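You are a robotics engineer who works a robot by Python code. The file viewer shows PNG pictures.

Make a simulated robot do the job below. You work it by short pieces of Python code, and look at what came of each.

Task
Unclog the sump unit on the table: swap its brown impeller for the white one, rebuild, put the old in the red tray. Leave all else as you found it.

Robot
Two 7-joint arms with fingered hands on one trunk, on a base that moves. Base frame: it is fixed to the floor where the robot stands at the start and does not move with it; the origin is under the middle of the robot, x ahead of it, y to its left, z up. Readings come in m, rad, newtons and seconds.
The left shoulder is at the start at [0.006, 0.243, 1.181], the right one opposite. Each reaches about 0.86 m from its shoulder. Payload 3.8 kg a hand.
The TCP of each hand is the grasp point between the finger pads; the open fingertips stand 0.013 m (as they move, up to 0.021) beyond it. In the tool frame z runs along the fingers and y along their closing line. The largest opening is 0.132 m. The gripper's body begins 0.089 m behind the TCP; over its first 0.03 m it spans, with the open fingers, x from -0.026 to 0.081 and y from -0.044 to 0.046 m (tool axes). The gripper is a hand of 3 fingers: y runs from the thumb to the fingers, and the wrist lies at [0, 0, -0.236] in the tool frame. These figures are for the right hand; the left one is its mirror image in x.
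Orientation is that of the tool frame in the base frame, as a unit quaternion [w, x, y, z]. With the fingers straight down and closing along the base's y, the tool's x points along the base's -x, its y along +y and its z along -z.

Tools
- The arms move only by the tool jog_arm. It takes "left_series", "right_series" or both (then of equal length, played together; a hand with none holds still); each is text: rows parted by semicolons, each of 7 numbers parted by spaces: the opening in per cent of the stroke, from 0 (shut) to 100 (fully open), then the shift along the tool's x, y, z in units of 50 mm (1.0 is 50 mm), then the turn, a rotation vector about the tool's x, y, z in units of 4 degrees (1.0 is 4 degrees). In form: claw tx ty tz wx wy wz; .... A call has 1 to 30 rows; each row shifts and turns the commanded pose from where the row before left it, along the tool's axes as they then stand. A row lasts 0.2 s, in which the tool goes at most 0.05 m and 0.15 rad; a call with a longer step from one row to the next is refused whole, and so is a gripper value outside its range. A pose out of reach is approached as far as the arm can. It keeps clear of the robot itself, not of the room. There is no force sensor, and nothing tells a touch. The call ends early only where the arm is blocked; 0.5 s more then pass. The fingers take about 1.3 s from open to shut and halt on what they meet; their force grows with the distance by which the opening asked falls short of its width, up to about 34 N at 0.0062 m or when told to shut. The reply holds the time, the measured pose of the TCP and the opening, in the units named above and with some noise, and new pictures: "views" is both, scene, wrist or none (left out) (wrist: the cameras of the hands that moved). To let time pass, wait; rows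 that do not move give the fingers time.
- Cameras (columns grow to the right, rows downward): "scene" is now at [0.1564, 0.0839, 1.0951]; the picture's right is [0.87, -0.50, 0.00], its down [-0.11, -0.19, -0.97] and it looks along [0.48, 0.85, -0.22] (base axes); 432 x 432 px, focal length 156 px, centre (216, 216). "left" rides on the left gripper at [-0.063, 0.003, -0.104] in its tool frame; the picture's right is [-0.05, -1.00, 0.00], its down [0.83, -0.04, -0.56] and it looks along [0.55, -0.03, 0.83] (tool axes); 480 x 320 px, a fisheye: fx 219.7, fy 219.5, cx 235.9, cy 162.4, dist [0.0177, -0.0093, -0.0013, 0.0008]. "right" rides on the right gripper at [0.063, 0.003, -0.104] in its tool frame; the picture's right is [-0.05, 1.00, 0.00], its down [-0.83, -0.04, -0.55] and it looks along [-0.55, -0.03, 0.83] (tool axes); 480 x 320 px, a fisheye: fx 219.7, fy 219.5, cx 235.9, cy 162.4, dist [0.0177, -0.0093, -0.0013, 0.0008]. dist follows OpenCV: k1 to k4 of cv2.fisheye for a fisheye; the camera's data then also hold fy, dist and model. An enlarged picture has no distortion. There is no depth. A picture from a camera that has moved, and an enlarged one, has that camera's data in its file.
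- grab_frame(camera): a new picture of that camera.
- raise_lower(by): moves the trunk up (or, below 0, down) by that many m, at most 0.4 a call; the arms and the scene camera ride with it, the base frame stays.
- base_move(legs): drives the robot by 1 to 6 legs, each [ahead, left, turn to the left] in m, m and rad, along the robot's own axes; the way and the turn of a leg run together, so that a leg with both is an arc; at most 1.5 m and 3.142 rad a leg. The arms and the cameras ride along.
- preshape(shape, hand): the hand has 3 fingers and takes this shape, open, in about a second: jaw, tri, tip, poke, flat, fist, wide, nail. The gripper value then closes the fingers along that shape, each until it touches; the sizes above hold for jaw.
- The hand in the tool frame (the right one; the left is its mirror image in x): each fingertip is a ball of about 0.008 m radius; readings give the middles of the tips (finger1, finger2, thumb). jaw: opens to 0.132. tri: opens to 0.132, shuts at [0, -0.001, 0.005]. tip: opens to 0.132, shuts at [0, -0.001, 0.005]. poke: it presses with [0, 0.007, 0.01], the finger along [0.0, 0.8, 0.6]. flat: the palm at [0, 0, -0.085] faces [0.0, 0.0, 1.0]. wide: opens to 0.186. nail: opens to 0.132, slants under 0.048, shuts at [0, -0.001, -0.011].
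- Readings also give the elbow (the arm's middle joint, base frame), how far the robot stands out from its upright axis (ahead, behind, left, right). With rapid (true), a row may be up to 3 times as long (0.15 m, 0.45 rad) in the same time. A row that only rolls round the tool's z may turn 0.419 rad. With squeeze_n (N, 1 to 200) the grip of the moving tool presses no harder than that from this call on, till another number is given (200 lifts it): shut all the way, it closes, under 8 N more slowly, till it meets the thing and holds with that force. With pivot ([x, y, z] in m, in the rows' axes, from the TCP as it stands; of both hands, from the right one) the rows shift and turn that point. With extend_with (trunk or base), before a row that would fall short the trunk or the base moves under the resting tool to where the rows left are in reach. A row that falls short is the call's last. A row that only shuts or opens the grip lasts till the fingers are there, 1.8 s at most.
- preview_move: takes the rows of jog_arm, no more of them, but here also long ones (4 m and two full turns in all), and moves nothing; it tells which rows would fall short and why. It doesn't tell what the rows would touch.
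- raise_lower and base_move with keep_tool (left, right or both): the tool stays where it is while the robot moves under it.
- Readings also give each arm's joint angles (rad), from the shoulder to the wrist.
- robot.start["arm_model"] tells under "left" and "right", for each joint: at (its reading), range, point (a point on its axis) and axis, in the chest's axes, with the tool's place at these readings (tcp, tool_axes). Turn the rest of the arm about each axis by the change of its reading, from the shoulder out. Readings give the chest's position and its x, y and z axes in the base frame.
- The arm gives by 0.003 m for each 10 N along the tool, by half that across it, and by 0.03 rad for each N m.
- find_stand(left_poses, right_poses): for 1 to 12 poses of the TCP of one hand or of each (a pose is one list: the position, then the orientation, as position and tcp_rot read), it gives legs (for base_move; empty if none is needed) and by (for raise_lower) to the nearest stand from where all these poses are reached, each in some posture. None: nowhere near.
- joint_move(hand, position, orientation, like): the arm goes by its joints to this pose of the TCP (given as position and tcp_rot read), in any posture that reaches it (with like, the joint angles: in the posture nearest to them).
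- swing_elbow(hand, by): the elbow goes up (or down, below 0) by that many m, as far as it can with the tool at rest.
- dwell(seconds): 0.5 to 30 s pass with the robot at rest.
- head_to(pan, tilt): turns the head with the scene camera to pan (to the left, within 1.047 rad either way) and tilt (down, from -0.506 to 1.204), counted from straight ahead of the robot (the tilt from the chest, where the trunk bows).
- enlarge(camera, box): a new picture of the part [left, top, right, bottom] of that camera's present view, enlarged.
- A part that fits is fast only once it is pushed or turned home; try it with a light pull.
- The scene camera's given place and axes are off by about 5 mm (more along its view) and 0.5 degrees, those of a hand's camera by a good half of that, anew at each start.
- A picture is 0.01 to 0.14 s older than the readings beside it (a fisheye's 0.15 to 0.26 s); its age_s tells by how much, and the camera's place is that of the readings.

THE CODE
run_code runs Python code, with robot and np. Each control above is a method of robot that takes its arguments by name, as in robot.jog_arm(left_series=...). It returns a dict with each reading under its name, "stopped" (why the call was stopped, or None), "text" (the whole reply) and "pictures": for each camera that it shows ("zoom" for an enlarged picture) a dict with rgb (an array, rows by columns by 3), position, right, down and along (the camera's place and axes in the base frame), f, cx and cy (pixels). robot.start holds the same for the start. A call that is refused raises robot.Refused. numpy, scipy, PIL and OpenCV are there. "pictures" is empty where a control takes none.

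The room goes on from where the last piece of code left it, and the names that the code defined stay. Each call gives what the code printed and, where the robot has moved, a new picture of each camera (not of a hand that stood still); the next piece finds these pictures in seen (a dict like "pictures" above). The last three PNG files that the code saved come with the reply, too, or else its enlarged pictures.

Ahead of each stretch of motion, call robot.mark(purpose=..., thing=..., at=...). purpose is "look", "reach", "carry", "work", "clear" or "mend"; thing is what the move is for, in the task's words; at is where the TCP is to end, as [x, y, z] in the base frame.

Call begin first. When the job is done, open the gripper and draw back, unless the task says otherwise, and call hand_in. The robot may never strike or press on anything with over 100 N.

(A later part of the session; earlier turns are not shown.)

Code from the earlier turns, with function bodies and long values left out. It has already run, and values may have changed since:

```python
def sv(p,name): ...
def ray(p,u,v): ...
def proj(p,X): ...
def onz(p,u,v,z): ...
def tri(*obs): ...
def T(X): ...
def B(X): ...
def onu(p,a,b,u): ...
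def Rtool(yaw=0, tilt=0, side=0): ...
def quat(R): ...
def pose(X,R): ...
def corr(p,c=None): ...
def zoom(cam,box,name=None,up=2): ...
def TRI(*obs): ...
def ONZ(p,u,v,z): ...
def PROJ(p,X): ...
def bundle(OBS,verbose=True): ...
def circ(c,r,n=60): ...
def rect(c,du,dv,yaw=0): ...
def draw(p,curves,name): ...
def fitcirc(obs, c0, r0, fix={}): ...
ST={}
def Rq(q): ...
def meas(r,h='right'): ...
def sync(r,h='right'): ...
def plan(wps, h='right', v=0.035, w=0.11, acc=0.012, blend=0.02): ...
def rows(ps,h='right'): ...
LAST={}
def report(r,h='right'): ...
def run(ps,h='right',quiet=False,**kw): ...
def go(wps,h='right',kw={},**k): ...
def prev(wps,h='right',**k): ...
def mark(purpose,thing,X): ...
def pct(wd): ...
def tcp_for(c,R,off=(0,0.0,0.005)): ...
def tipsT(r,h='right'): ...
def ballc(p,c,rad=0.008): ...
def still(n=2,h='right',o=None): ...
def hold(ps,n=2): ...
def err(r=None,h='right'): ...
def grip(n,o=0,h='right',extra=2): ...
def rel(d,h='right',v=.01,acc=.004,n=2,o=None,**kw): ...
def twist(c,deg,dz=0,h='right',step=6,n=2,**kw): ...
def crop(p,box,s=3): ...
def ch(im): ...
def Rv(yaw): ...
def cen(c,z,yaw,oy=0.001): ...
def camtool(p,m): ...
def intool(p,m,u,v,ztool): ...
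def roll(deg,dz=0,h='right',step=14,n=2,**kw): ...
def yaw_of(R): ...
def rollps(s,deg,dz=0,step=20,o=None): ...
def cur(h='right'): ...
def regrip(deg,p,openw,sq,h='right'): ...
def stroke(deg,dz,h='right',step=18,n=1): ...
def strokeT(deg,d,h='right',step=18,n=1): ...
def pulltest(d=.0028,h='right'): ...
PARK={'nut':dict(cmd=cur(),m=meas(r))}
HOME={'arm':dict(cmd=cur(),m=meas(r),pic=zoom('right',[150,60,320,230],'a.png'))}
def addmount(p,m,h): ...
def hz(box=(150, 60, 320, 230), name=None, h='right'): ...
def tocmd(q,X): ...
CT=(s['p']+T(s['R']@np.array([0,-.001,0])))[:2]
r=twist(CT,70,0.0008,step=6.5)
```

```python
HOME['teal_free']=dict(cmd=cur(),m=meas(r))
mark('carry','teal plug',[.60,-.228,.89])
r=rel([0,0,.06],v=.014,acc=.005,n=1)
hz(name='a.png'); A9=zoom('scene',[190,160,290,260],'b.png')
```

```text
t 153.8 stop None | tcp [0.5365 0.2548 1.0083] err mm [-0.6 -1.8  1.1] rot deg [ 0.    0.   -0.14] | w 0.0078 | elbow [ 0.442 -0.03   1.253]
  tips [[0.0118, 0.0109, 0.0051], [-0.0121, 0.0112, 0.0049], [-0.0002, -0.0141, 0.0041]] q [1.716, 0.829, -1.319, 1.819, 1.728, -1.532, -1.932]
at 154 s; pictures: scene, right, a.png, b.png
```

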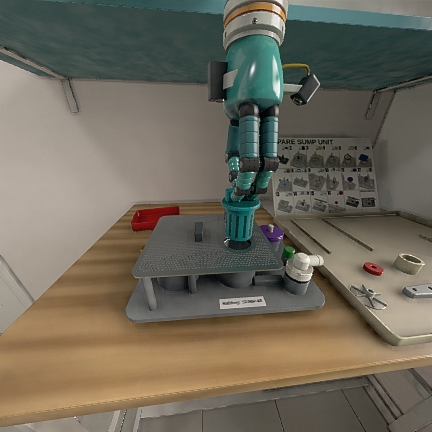

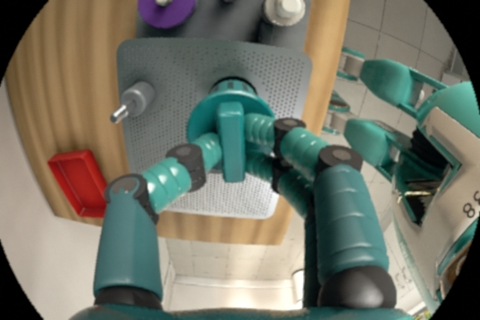

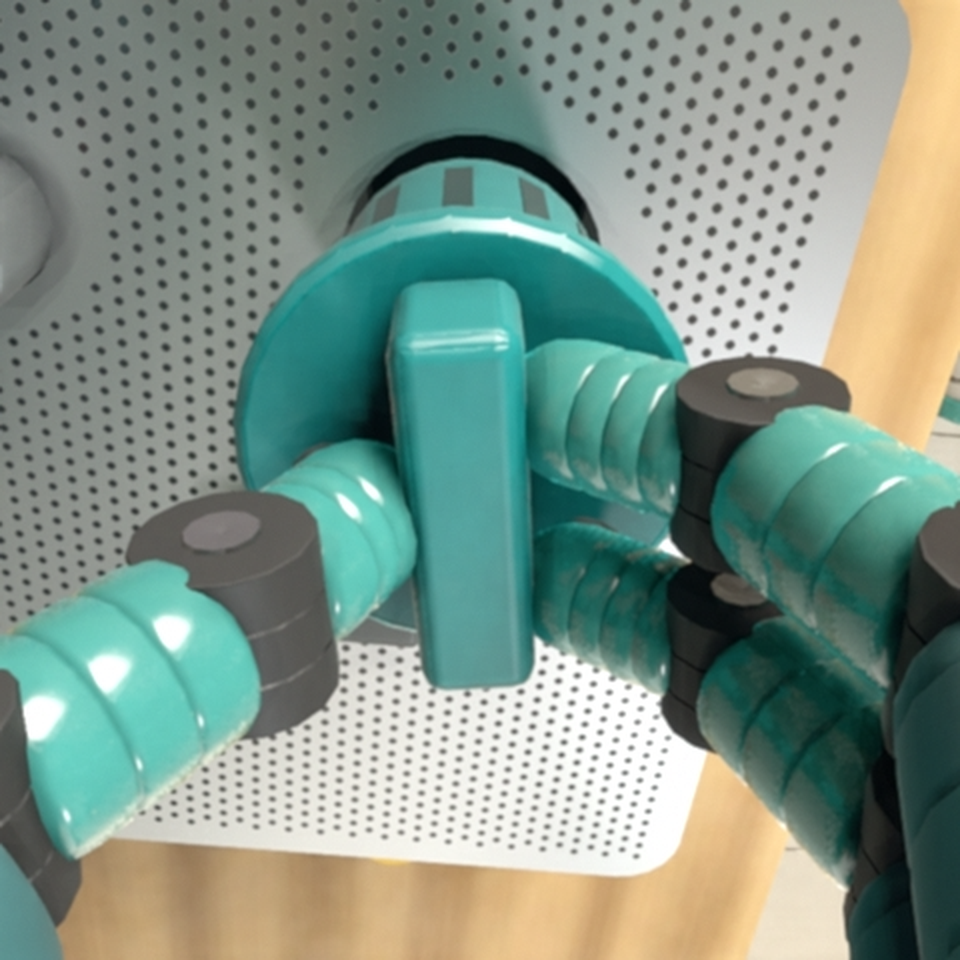

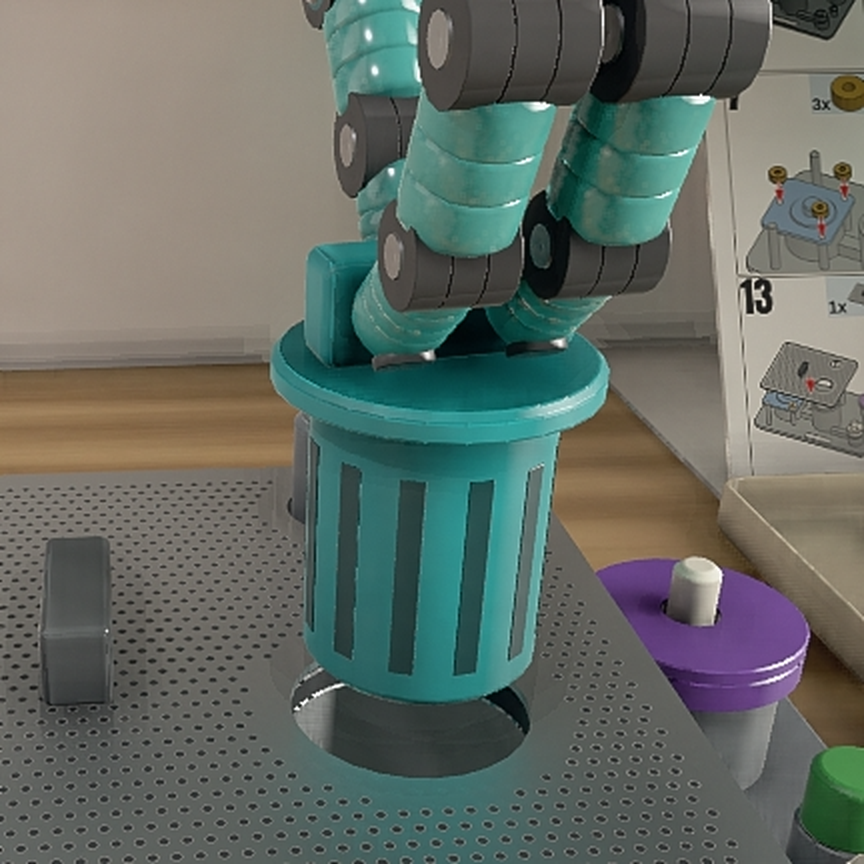

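```python
m=meas(LAST['r'])[0]
c,e=fitcirc([(A9,[(420,706),(303,645),(532,668),(340,688),(500,694)])],[.537,.255,.935],.021,{0:.5375}); print(c,e,m)
print(fitcirc([(A9,[(290,712),(530,720),(420,777),(330,760)])],[.537,.255,.918],.022,{2:.918}))
dzT=m[2]-c[2]; print(dzT)
QT=np.array([.598,-.232]); zT=.8235+dzT
wp=[([.54,.225,1.02],Rv(95),None),([.555,-.05,1.0],Rv(60),None),([*QT,.955],Rv(45),None),([*QT,zT+.012],None,None)]
ps=plan(wp,v=.04,w=.145,blend=.04); print(len(ps),robot.preview_move(right_series=rows(ps))['text'])
r=run(hold(ps,1))
robot.head_to(pan=-0.6,tilt=0.5)
hz(name='a.png'); A6=zoom('scene',[250,150,330,230],'b.png')
```

```text
[0.5375 0.254  0.9331 0.0222] 1.2 [0.5365 0.2548 1.0083]
(array([0.5382, 0.2548, 0.918 , 0.0237]), 2.0)
0.07518364615463902
17 every row is in reach
right fingertips at the last pose, as now bent (base frame): [[0.626, 0.025, 0.908], [0.635, 0.047, 0.908], [0.654, 0.027, 0.909]]
t 157.9 stop None | tcp [ 0.5971 -0.234   0.9133] err mm [-0.9 -2.   2.6] rot deg [-0.11 -0.02 -0.08] | w 0.0078 | elbow [ 0.307 -0.193  1.216]
  tips [[0.0118, 0.0109, 0.0051], [-0.0121, 0.0112, 0.0049], [-0.0002, -0.0141, 0.0041]] q [1.293, 1.424, -1.422, 1.124, 1.815, -1.316, -2.4]
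at 159 s; pictures: scene, right, a.png, b.png
```

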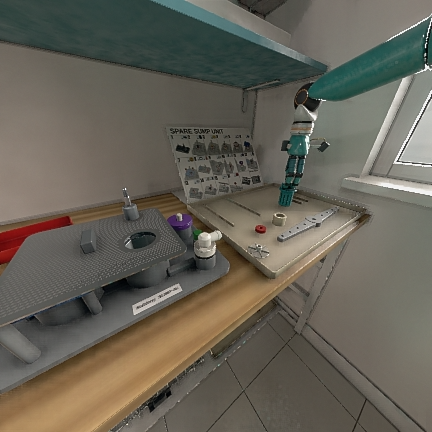

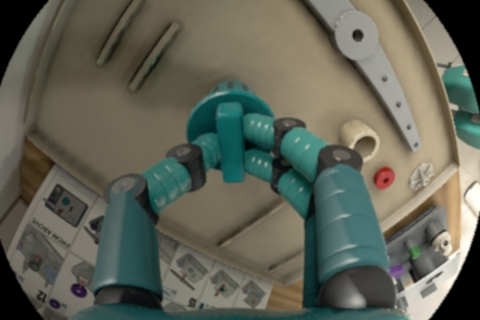

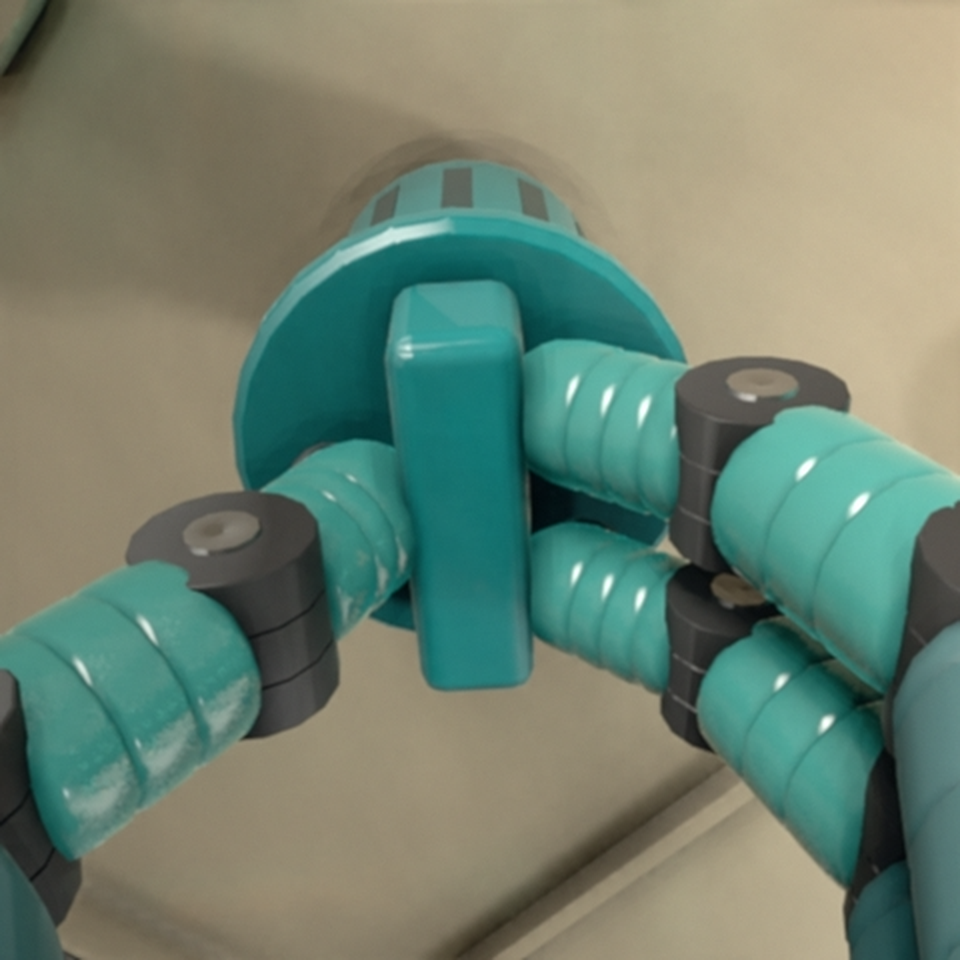

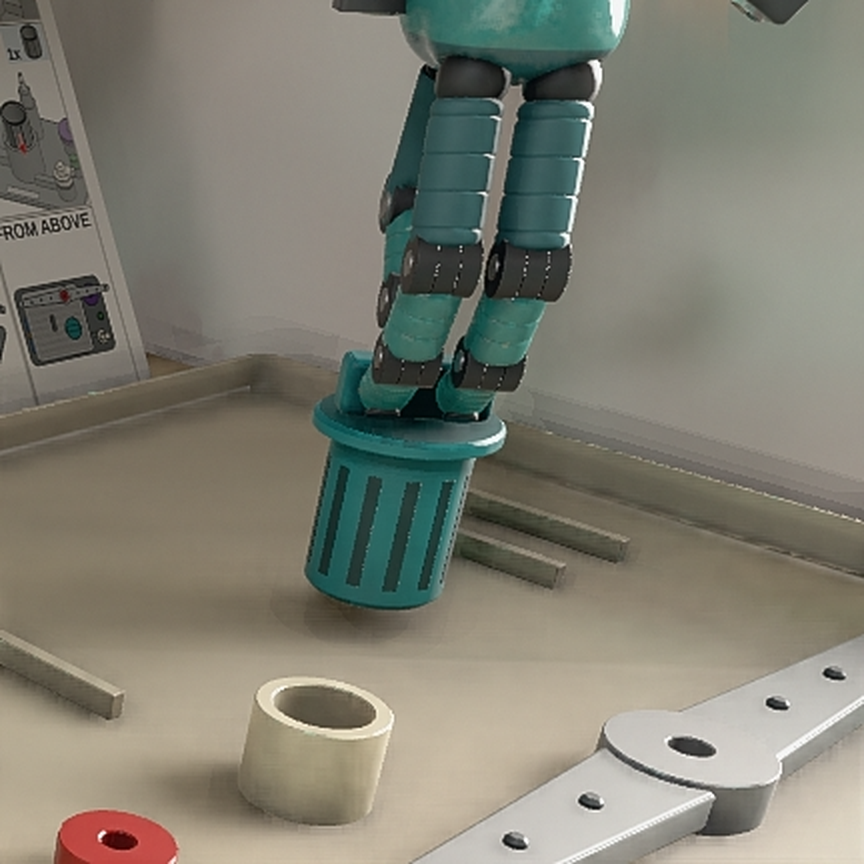

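```python
r=run(hold(plan([([*QT,zT-.0025],None,None)],v=.005,acc=.004),1))
PARK['teal']=dict(cmd=cur(),m=meas(r)); A6=zoom('scene',[250,150,330,230],'c.png')
mark('clear','teal plug',[*QT,.94])
s=cur(); r=run([(s[0],s[1],pct(.022)),(s[0],s[1],pct(.034))],quiet=True)
PARK['teal']['pic']=hz()
MH=np.array([.5625,.320]); YM=-1.7
mark('reach','mesh plate',[*MH,.933])
wp=[([*QT,.955],None,None),([.545,.0,.995],Rv(20),None),([MH[0]-.004,MH[1]-.02,.998],Rv(YM),None),([MH[0],MH[1]+.002,.958],Rv(YM),None)]
ps=plan(wp,v=.04,w=.145,blend=.03); print(len(ps),robot.preview_move(right_series=rows(ps))['text'])
r=run(hold(ps,2))
robot.head_to(pan=-0.1,tilt=0.45)
H9=hz(name='a.png'); A9=zoom('scene',[120,170,300,350],'b.png')
```

```text
t 160.2 stop None | tcp [ 0.5973 -0.2345  0.9021] err mm [-0.7 -2.5  5.9] rot deg [ 0.02 -0.11 -0.08] | w 0.0079 | elbow [ 0.311 -0.19   1.215]
  tips [[0.0118, 0.0109, 0.0051], [-0.0121, 0.0112, 0.0049], [-0.0002, -0.0141, 0.0041]] q [1.269, 1.407, -1.419, 1.107, 1.815, -1.295, -2.407]
19 every row is in reach
right fingertips at the last pose, as now bent (base frame): [[0.362, 0.536, 0.956], [0.384, 0.546, 0.956], [0.388, 0.505, 0.958]]
t 166.5 stop None | tcp [0.5622 0.3201 0.9587] err mm [-0.3 -1.9  0.7] rot deg [ 0.  0. -0.] | w 0.0349 | elbow [0.465 0.042 1.234]
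  tips [[0.0123, 0.0248, 0.0055], [-0.0119, 0.0252, 0.005], [-0.0005, -0.0257, 0.0045]] q [1.724, 0.597, -1.428, 1.583, 1.679, -1.438, -0.209]
at 168 s; pictures: scene, right, c.png, a.png, b.png
```

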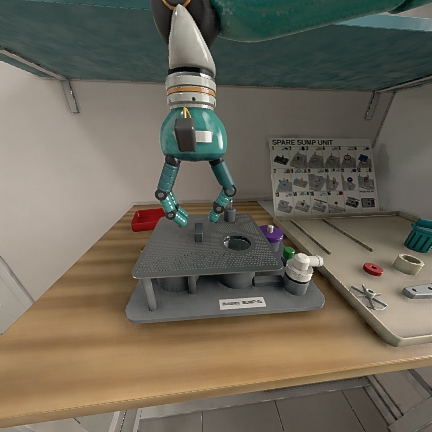

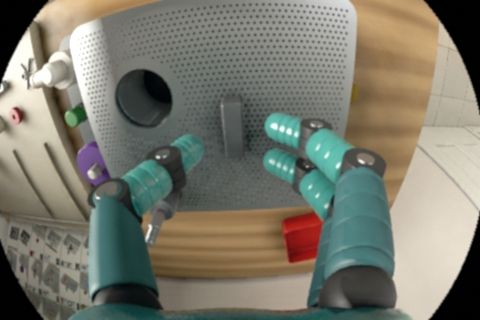

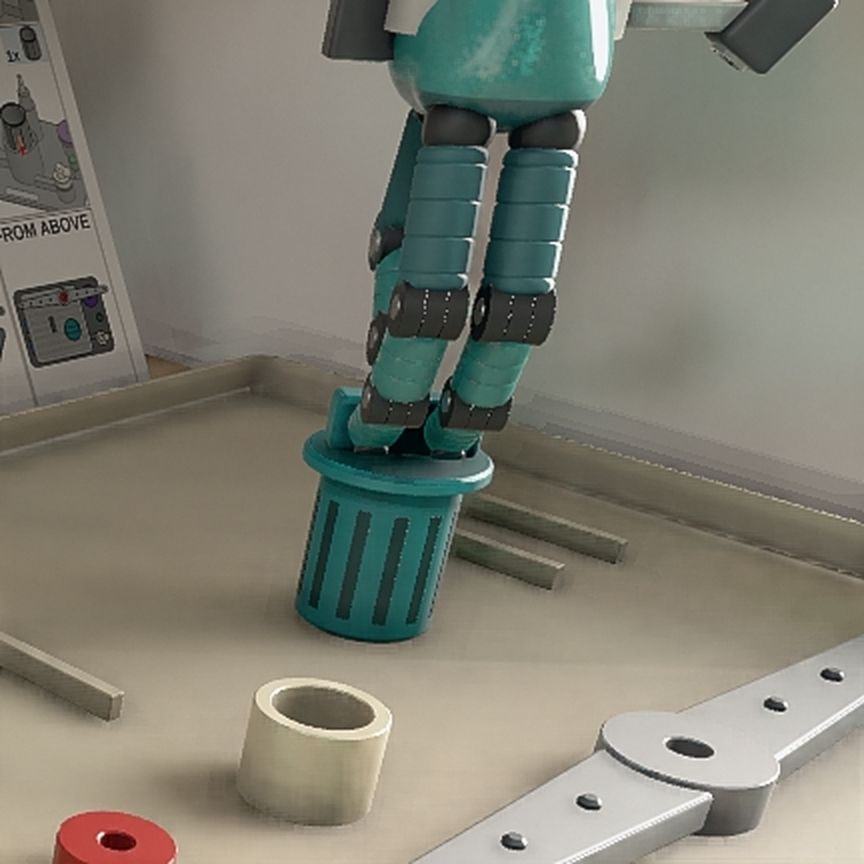

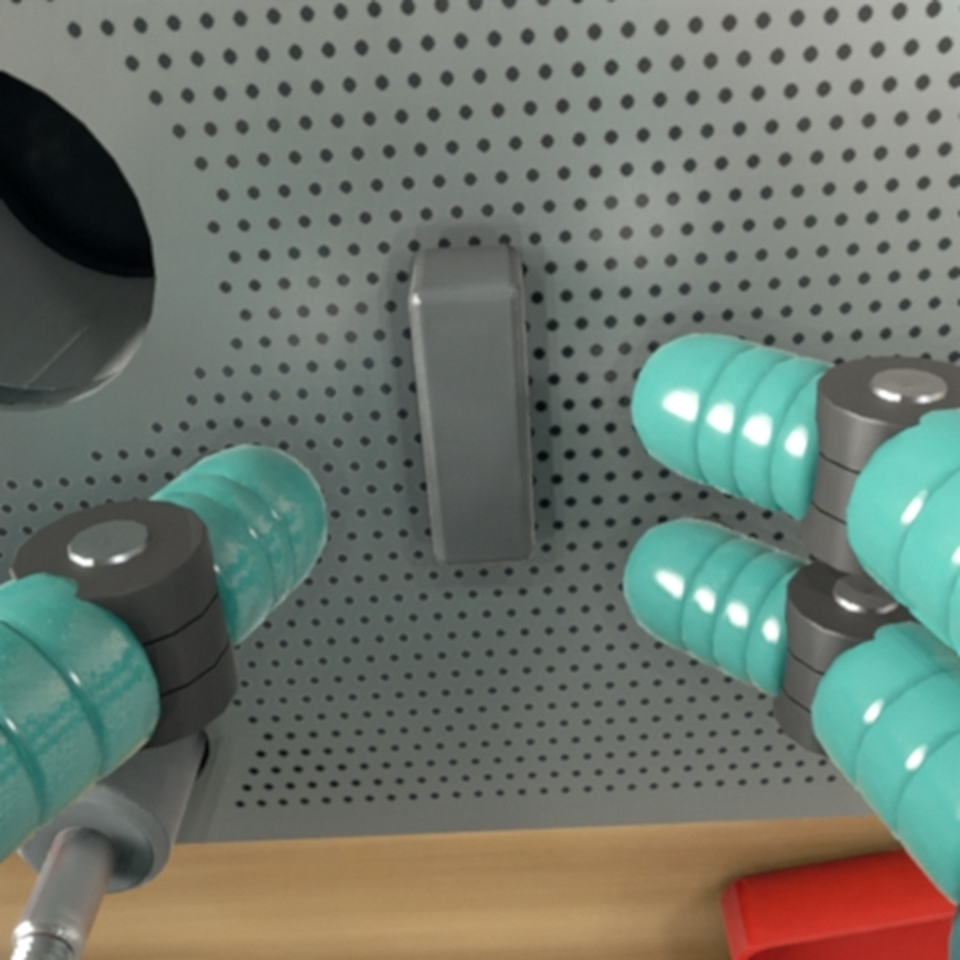

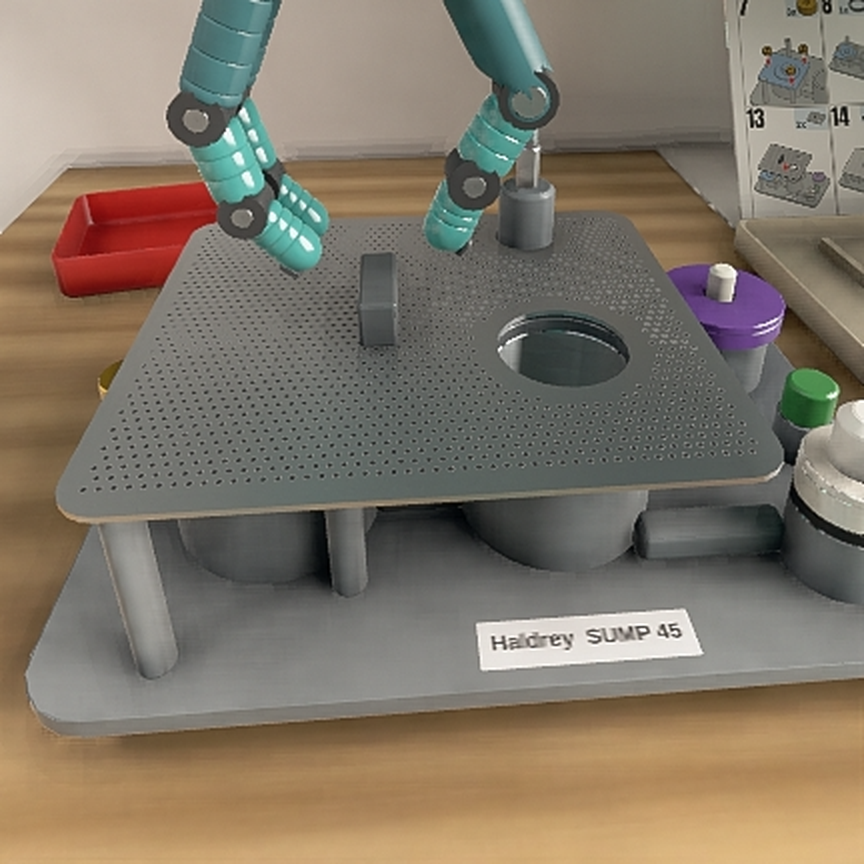

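```python
a,b=ONZ(H9,467,297,.935),ONZ(H9,484,561,.935); print(a,b,(a+b)/2,np.degrees(np.arctan2(b[1]-a[1],b[0]-a[0])))
MH=((a+b)/2)[:2]
HOME['meshscene']=A9; HOME['meshwide']=hz((60,0,400,250))
print('outline',[ONZ(A9,u,v,.918).round(4) for u,v in [(110,518),(740,481),(68,470),(185,250),(230,220),(600,212),(640,240),(772,440)]])
tM=tocmd(H9,tcp_for([*MH,.9282],Rv(YM),(0,-.0005,.005))); print(tM)
r=run(hold(plan([(tM,None,pct(.030))],v=.01,acc=.005),1))
r=grip(26,extra=1)
HOME['mesh']=dict(cmd=cur(),m=meas(r),pic=hz(name='a.png'),wide=hz((60,0,400,250)))
mark('carry','mesh plate',[.675,-.04,.85])
r=rel([0,0,.007],v=.004,acc=.003,n=1)
hz((60,0,400,250),name='b.png'); A9=zoom('scene',[120,170,300,350],'c.png')
```

```text
[0.5438 0.3204 0.935 ] [0.5814 0.3193 0.935 ] [0.5626 0.3198 0.935 ] -1.7449558873624018
outline [array([0.4741, 0.39  , 0.918 ]), array([0.4697, 0.2199, 0.918 ]), array([0.4931, 0.4071, 0.918 ]), array([0.6255, 0.4037, 0.918 ]), array([0.6546, 0.3892, 0.918 ]), array([0.6461, 0.2108, 0.918 ]), array([0.615 , 0.2008, 0.918 ]), array([0.4844, 0.2032, 0.918 ])]
[0.5629 0.3222 0.9325]
t 169.0 stop None | tcp [0.561  0.319  0.9341] err mm [-1.9 -3.2  1.6] rot deg [ 0.  0. -0.] | w 0.0302 | elbow [0.467 0.041 1.217]
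  tips [[0.0121, 0.0235, 0.0052], [-0.0121, 0.0235, 0.0046], [-0.0006, -0.0234, 0.0038]] q [1.686, 0.581, -1.447, 1.578, 1.639, -1.407, -0.204]
t 170.7 stop None | tcp [0.5607 0.319  0.9337] err mm [-2.2 -3.2  1.2] rot deg [ 0.  0. -0.] | w 0.0097 | elbow [0.467 0.037 1.218]
  tips [[0.0118, 0.0106, 0.0051], [-0.0123, 0.0109, 0.0046], [-0.0002, -0.0136, 0.003]] q [1.684, 0.581, -1.447, 1.58, 1.639, -1.407, -0.204]
t 171.8 stop None | tcp [0.5622 0.3207 0.9411] err mm [-0.7 -1.6  1.6] rot deg [ 0.  0. -0.] | w 0.009 | elbow [0.464 0.042 1.224]
  tips [[0.0119, 0.0099, 0.0049], [-0.0113, 0.01, 0.005], [0.0003, -0.0126, 0.0033]] q [1.695, 0.585, -1.438, 1.58, 1.648, -1.417, -0.204]
at 172 s; pictures: scene, right, a.png, b.png, c.png
```

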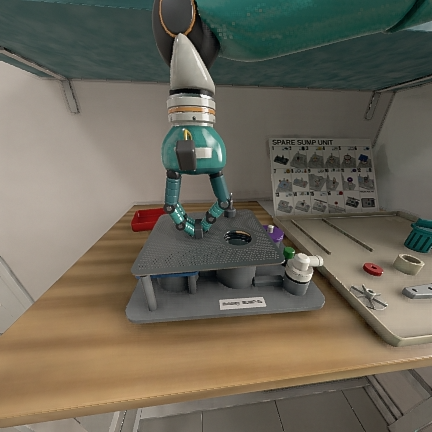

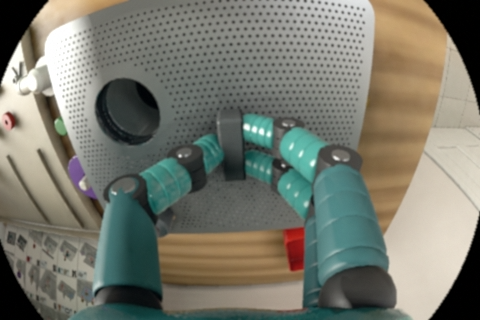

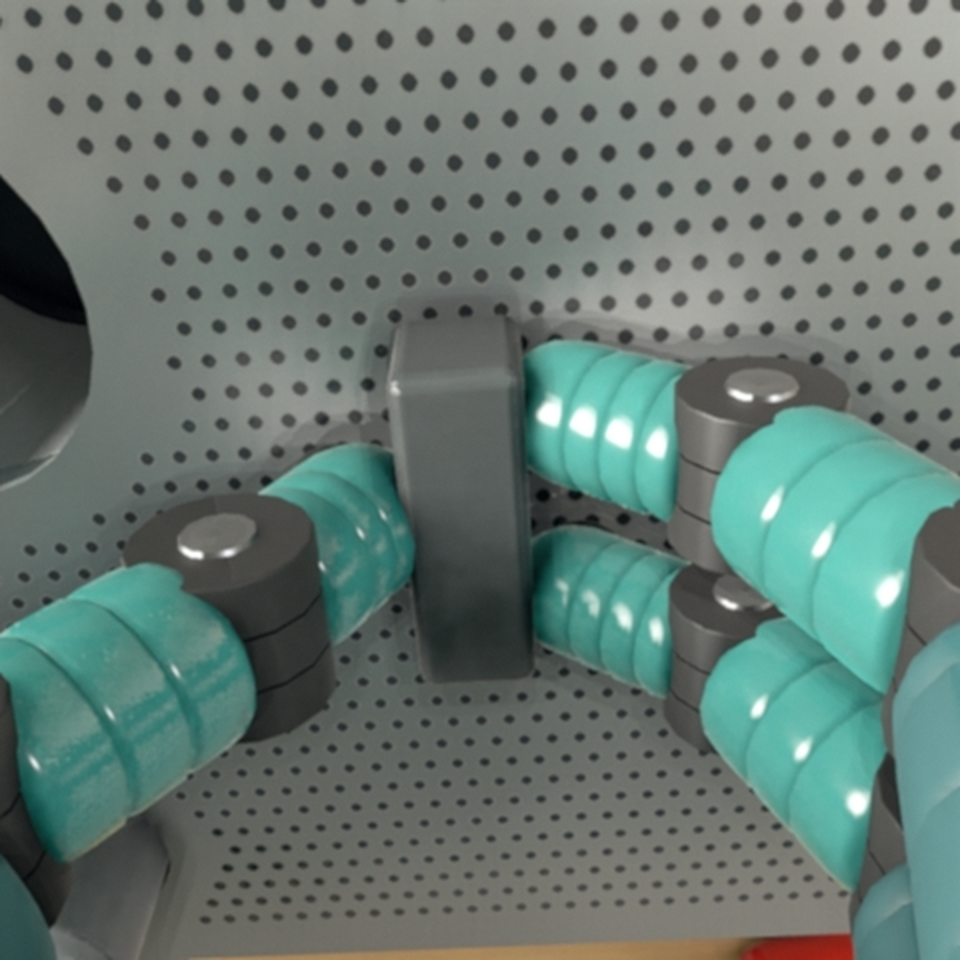

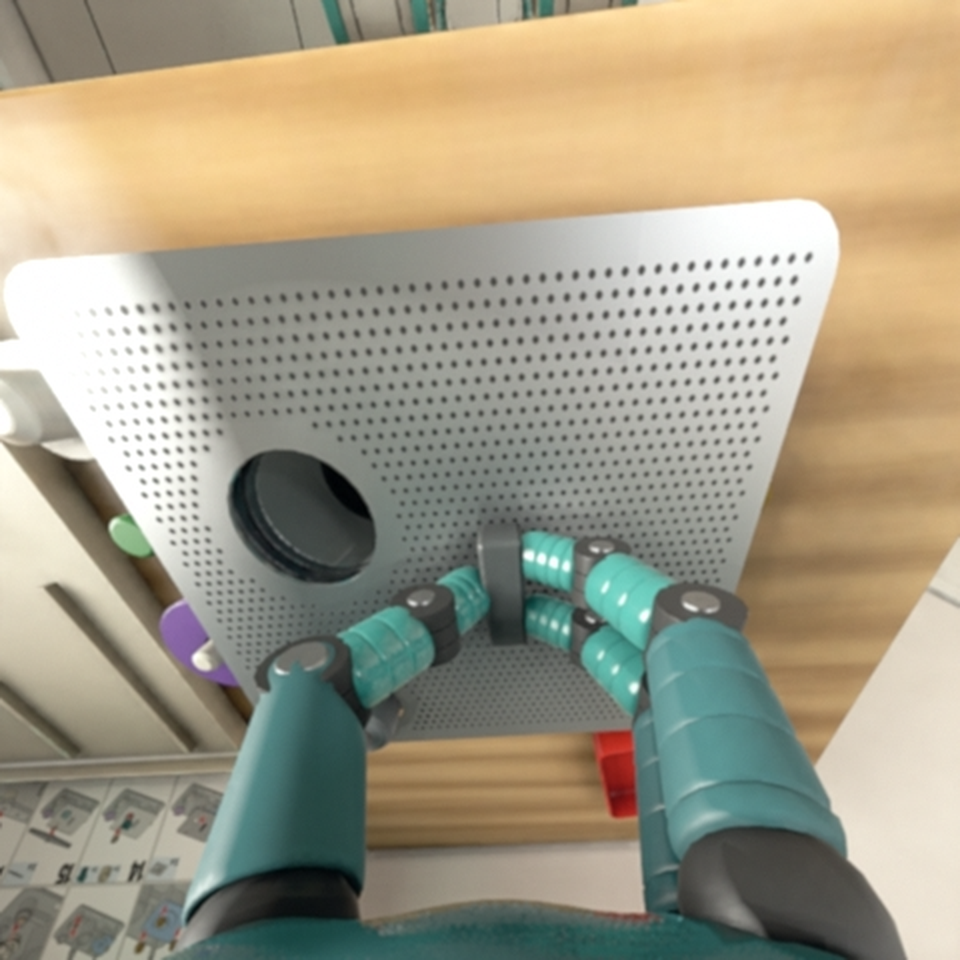

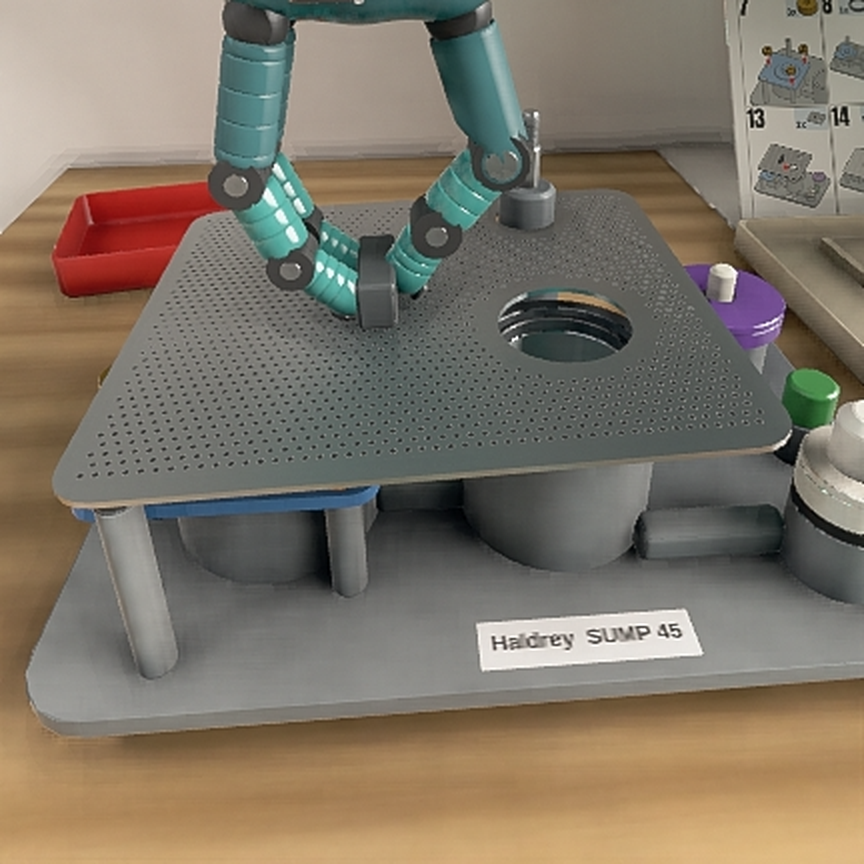

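```python
r=rel([0,0,.063],v=.014,acc=.005,n=0)
A9=zoom('scene',[120,130,300,310],'c.png')
QM=np.array([.675,-.040])
wp=[([.562,.06,1.002],None,None),([.585,-.04,.945],Rv(0),None),([*QM,.895],None,None),([*QM,.860],None,None)]
ps=plan(wp,v=.03,acc=.008,blend=.03); print(len(ps),robot.preview_move(right_series=rows(ps))['text'])
assert err(r)[2]>-.003
r=run(hold(ps,1))
hz((60,0,400,250),name='a.png'); A9=zoom('scene',[270,180,432,342],'b.png')
```

```text
t 173.5 stop None | tcp [0.562  0.3214 1.0034] err mm [-0.9 -0.8  0.9] rot deg [ 0.  0. -0.] | w 0.009 | elbow [0.457 0.039 1.256]
  tips [[0.0119, 0.0099, 0.0049], [-0.0113, 0.01, 0.005], [0.0003, -0.0126, 0.0033]] q [1.785, 0.618, -1.382, 1.574, 1.744, -1.503, -0.22]
21 every row is in reach
right fingertips at the last pose, as now bent (base frame): [[0.617, 0.243, 0.857], [0.639, 0.253, 0.857], [0.637, 0.228, 0.859]]
t 177.9 stop None | tcp [ 0.6745 -0.0431  0.8622] err mm [-0.5 -3.1  2.2] rot deg [-0.06  0.25 -0.17] | w 0.0091 | elbow [ 0.393 -0.116  1.178]
  tips [[0.0119, 0.0099, 0.0049], [-0.0112, 0.01, 0.0038], [0.0003, -0.0126, 0.0033]] q [1.382, 1.052, -1.449, 1.143, 1.686, -1.286, -1.201]
at 178 s; pictures: scene, right, c.png, a.png, b.png
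```

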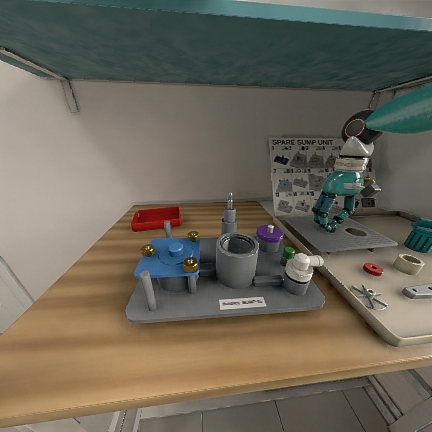

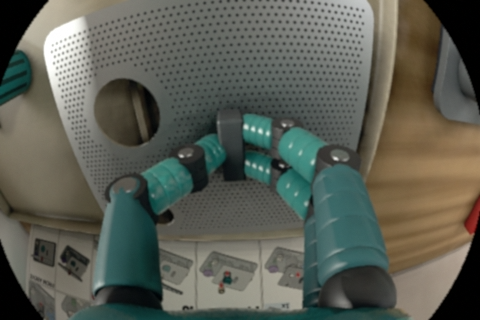

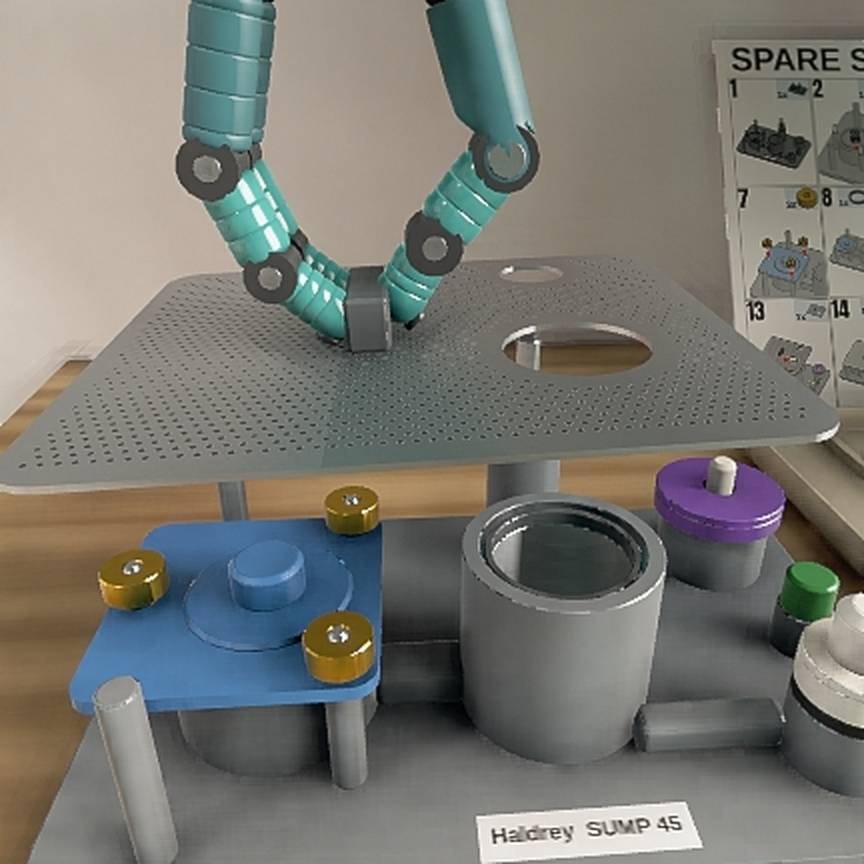

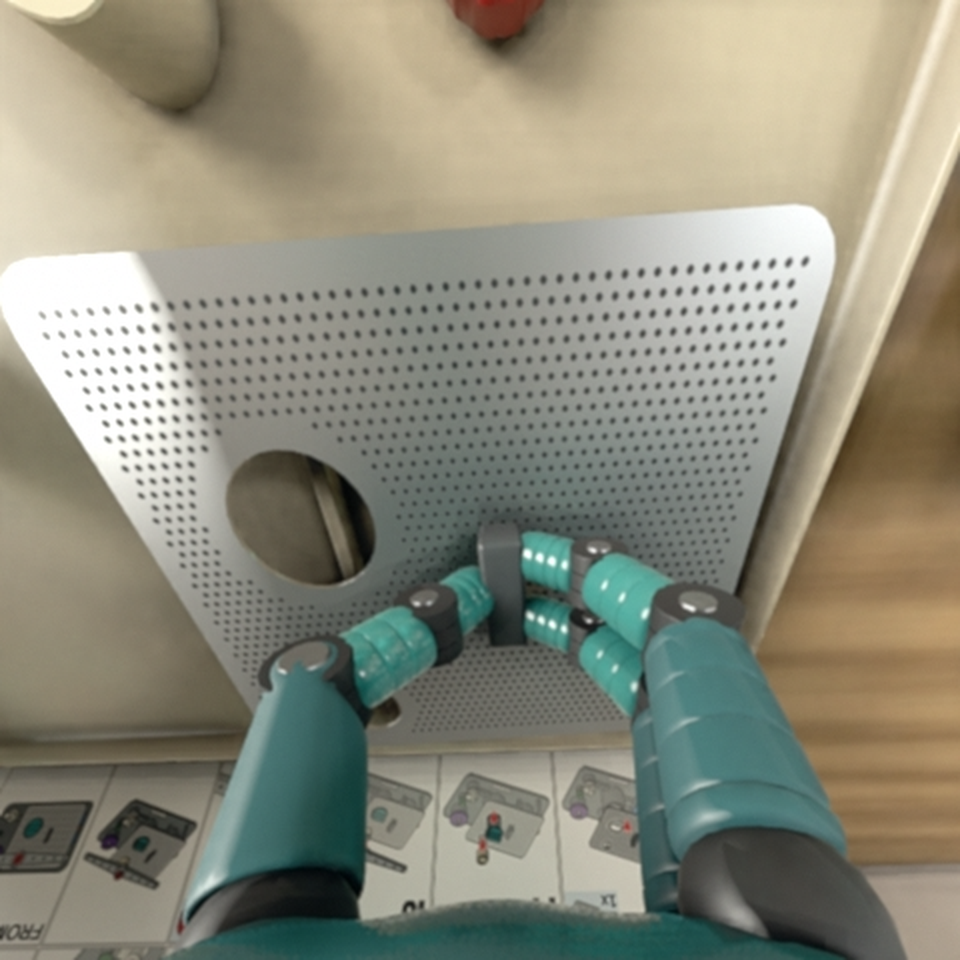

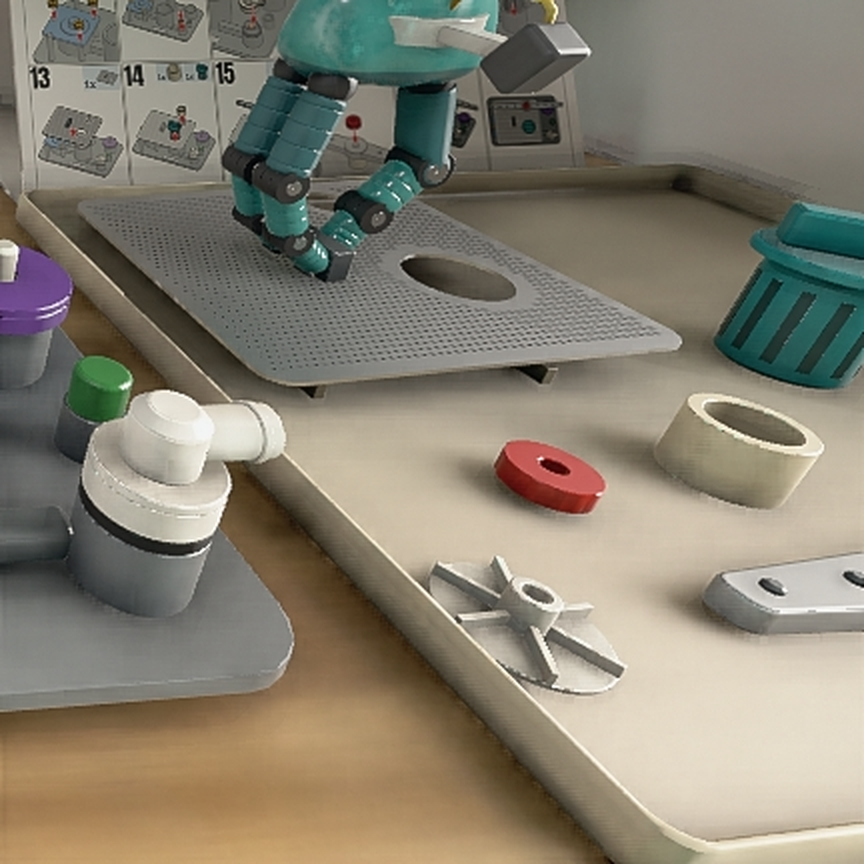

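```python
r=run(hold(plan([([*QM,.8452],None,None)],v=.005,acc=.004),1))
PARK['mesh']=dict(cmd=cur(),m=meas(r))
mark('clear','mesh plate',[.50,.02,.95])
s=cur(); r=run([(s[0],s[1],pct(.020)),(s[0],s[1],pct(.032))],quiet=True)
PARK['mesh']['pic']=hz()
IW=np.array([.481,.0285])
r=run(hold(plan([([*QM,.885],None,None),([.56,-.02,.93],None,None),([IW[0]+.012,IW[1]-.02,.935],None,None)],v=.035,blend=.03),1))
B1=zoom('scene',[130,210,210,290],'a.png'); B2=zoom('scene',[110,170,300,360],'b.png'); HW=hz((250,0,480,230),'c.png')
```

```text
t 179.0 stop None | tcp [ 0.6746 -0.0426  0.8509] err mm [-0.4 -2.6  5.7] rot deg [ 0.02  0.11 -0.17] | w 0.0091 | elbow [ 0.398 -0.117  1.173]
  tips [[0.012, 0.0085, 0.0054], [-0.0112, 0.01, 0.0038], [0.0003, -0.0126, 0.0033]] q [1.361, 1.037, -1.447, 1.122, 1.679, -1.267, -1.21]
t 183.8 stop None | tcp [0.4915 0.0062 0.9374] err mm [-1.5 -2.3  2.4] rot deg [-0.2   0.16 -0.17] | w 0.033 | elbow [ 0.29  -0.201  1.253]
  tips [[0.0115, 0.0238, 0.0046], [-0.012, 0.0237, 0.005], [-0.0001, -0.0258, 0.0042]] q [1.443, 1.527, -1.438, 2.114, 1.637, -1.299, -0.674]
at 184 s; pictures: scene, right, a.png, b.png, c.png
```

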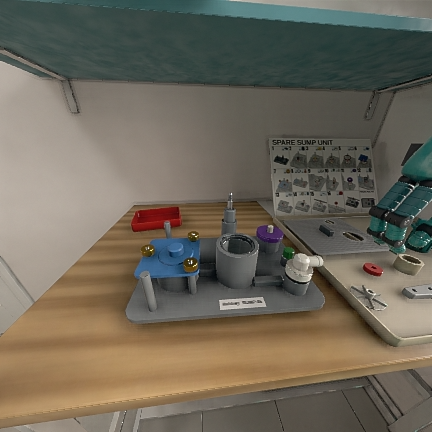

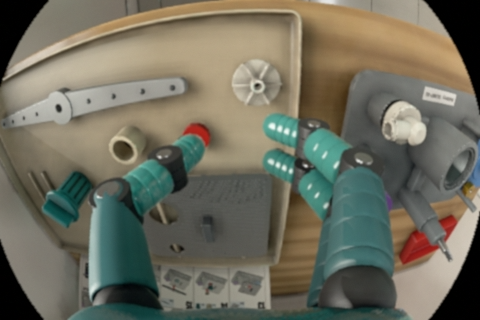

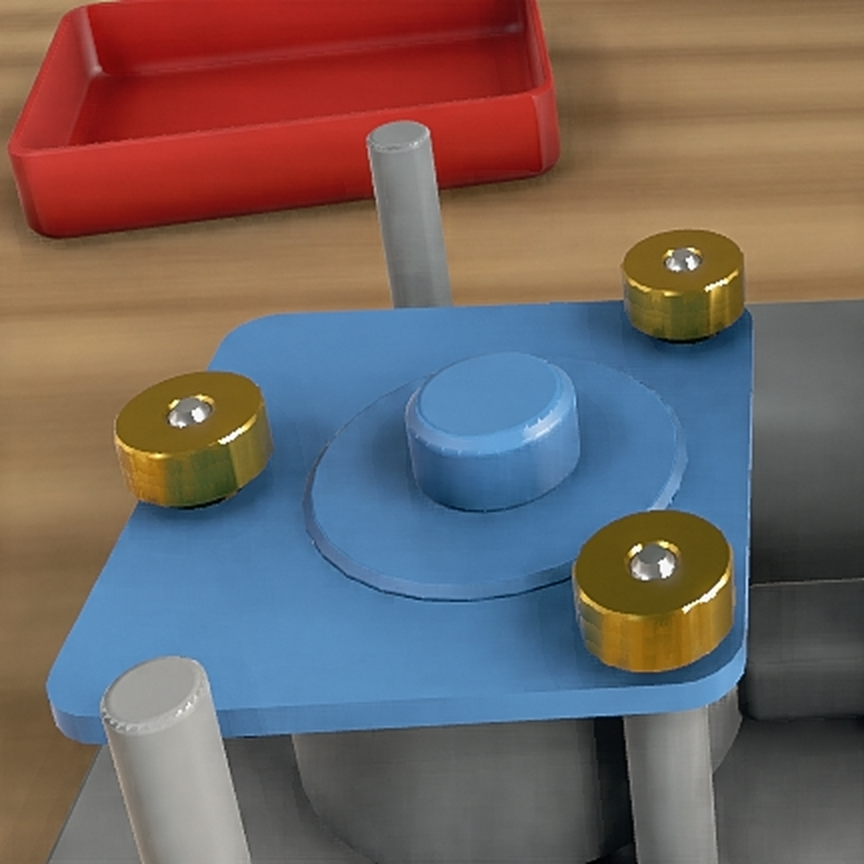

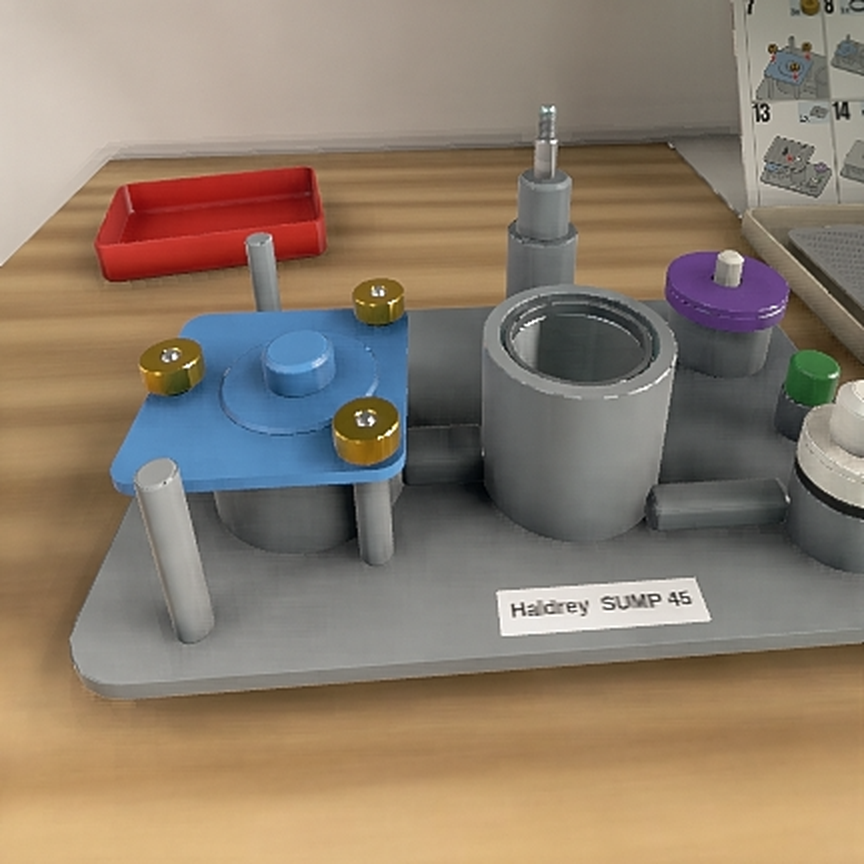

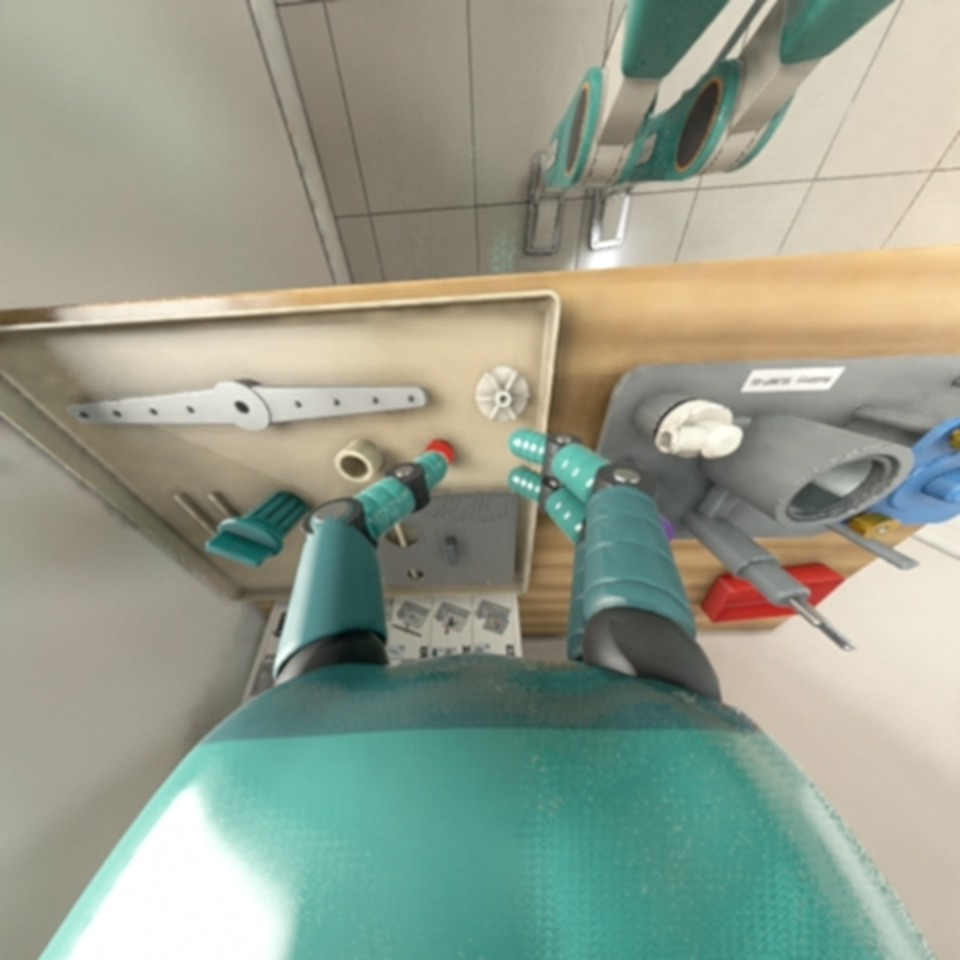

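```python
print('far stud',TRI((B1,683,256),(HW,885,529)),'far post',TRI((B1,398,136),(HW,908,564)))
print('red tray',[TRI((B2,a,b),(HW,c,d)) for a,b,c,d in [(313,168,704,619)]])
for z in (.905,.91):
    print(z,[ONZ(B1,u,v,z).round(4) for u,v in [(683,256),(190,408),(652,558)]])
print('posts',ONZ(B1,398,136,.915),ONZ(B1,155,690,.915))
LZ=zoom('left',[380,0,480,110],'a.png')
print(ST['left'],meas(LAST['r'],'left'))
```

```text
far stud (array([0.5816, 0.3303, 0.9128]), [0.0003, 0.0003]) far post (array([0.6272, 0.3873, 0.9153]), [0.0001, 0.0001])
red tray [(array([0.8941, 0.3974, 0.8409]), [0.0011, 0.0011])]
0.905 [array([0.5935, 0.3311, 0.905 ]), array([0.5553, 0.4092, 0.905 ]), array([0.5126, 0.3335, 0.905 ])]
0.91 [array([0.5854, 0.3306, 0.91  ]), array([0.5484, 0.4064, 0.91  ]), array([0.507, 0.333, 0.91 ])]
posts [0.6278 0.3875 0.915 ] [0.4842 0.392  0.915 ]
{'p': array([0.4272, 0.7263, 1.0627]), 'R': array([[-0.9093, -0.4162, -0.0015],
       [-0.4162,  0.9093, -0.0024],
       [ 0.0024, -0.0015, -1.    ]]), 'o': 100.0} (array([0.4264, 0.7285, 1.0639]), array([[-0.9093, -0.4162, -0.0015],
       [-0.4162,  0.9093, -0.0024],
       [ 0.0024, -0.0015, -1.    ]]))
at 184 s; pictures: a.png
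```

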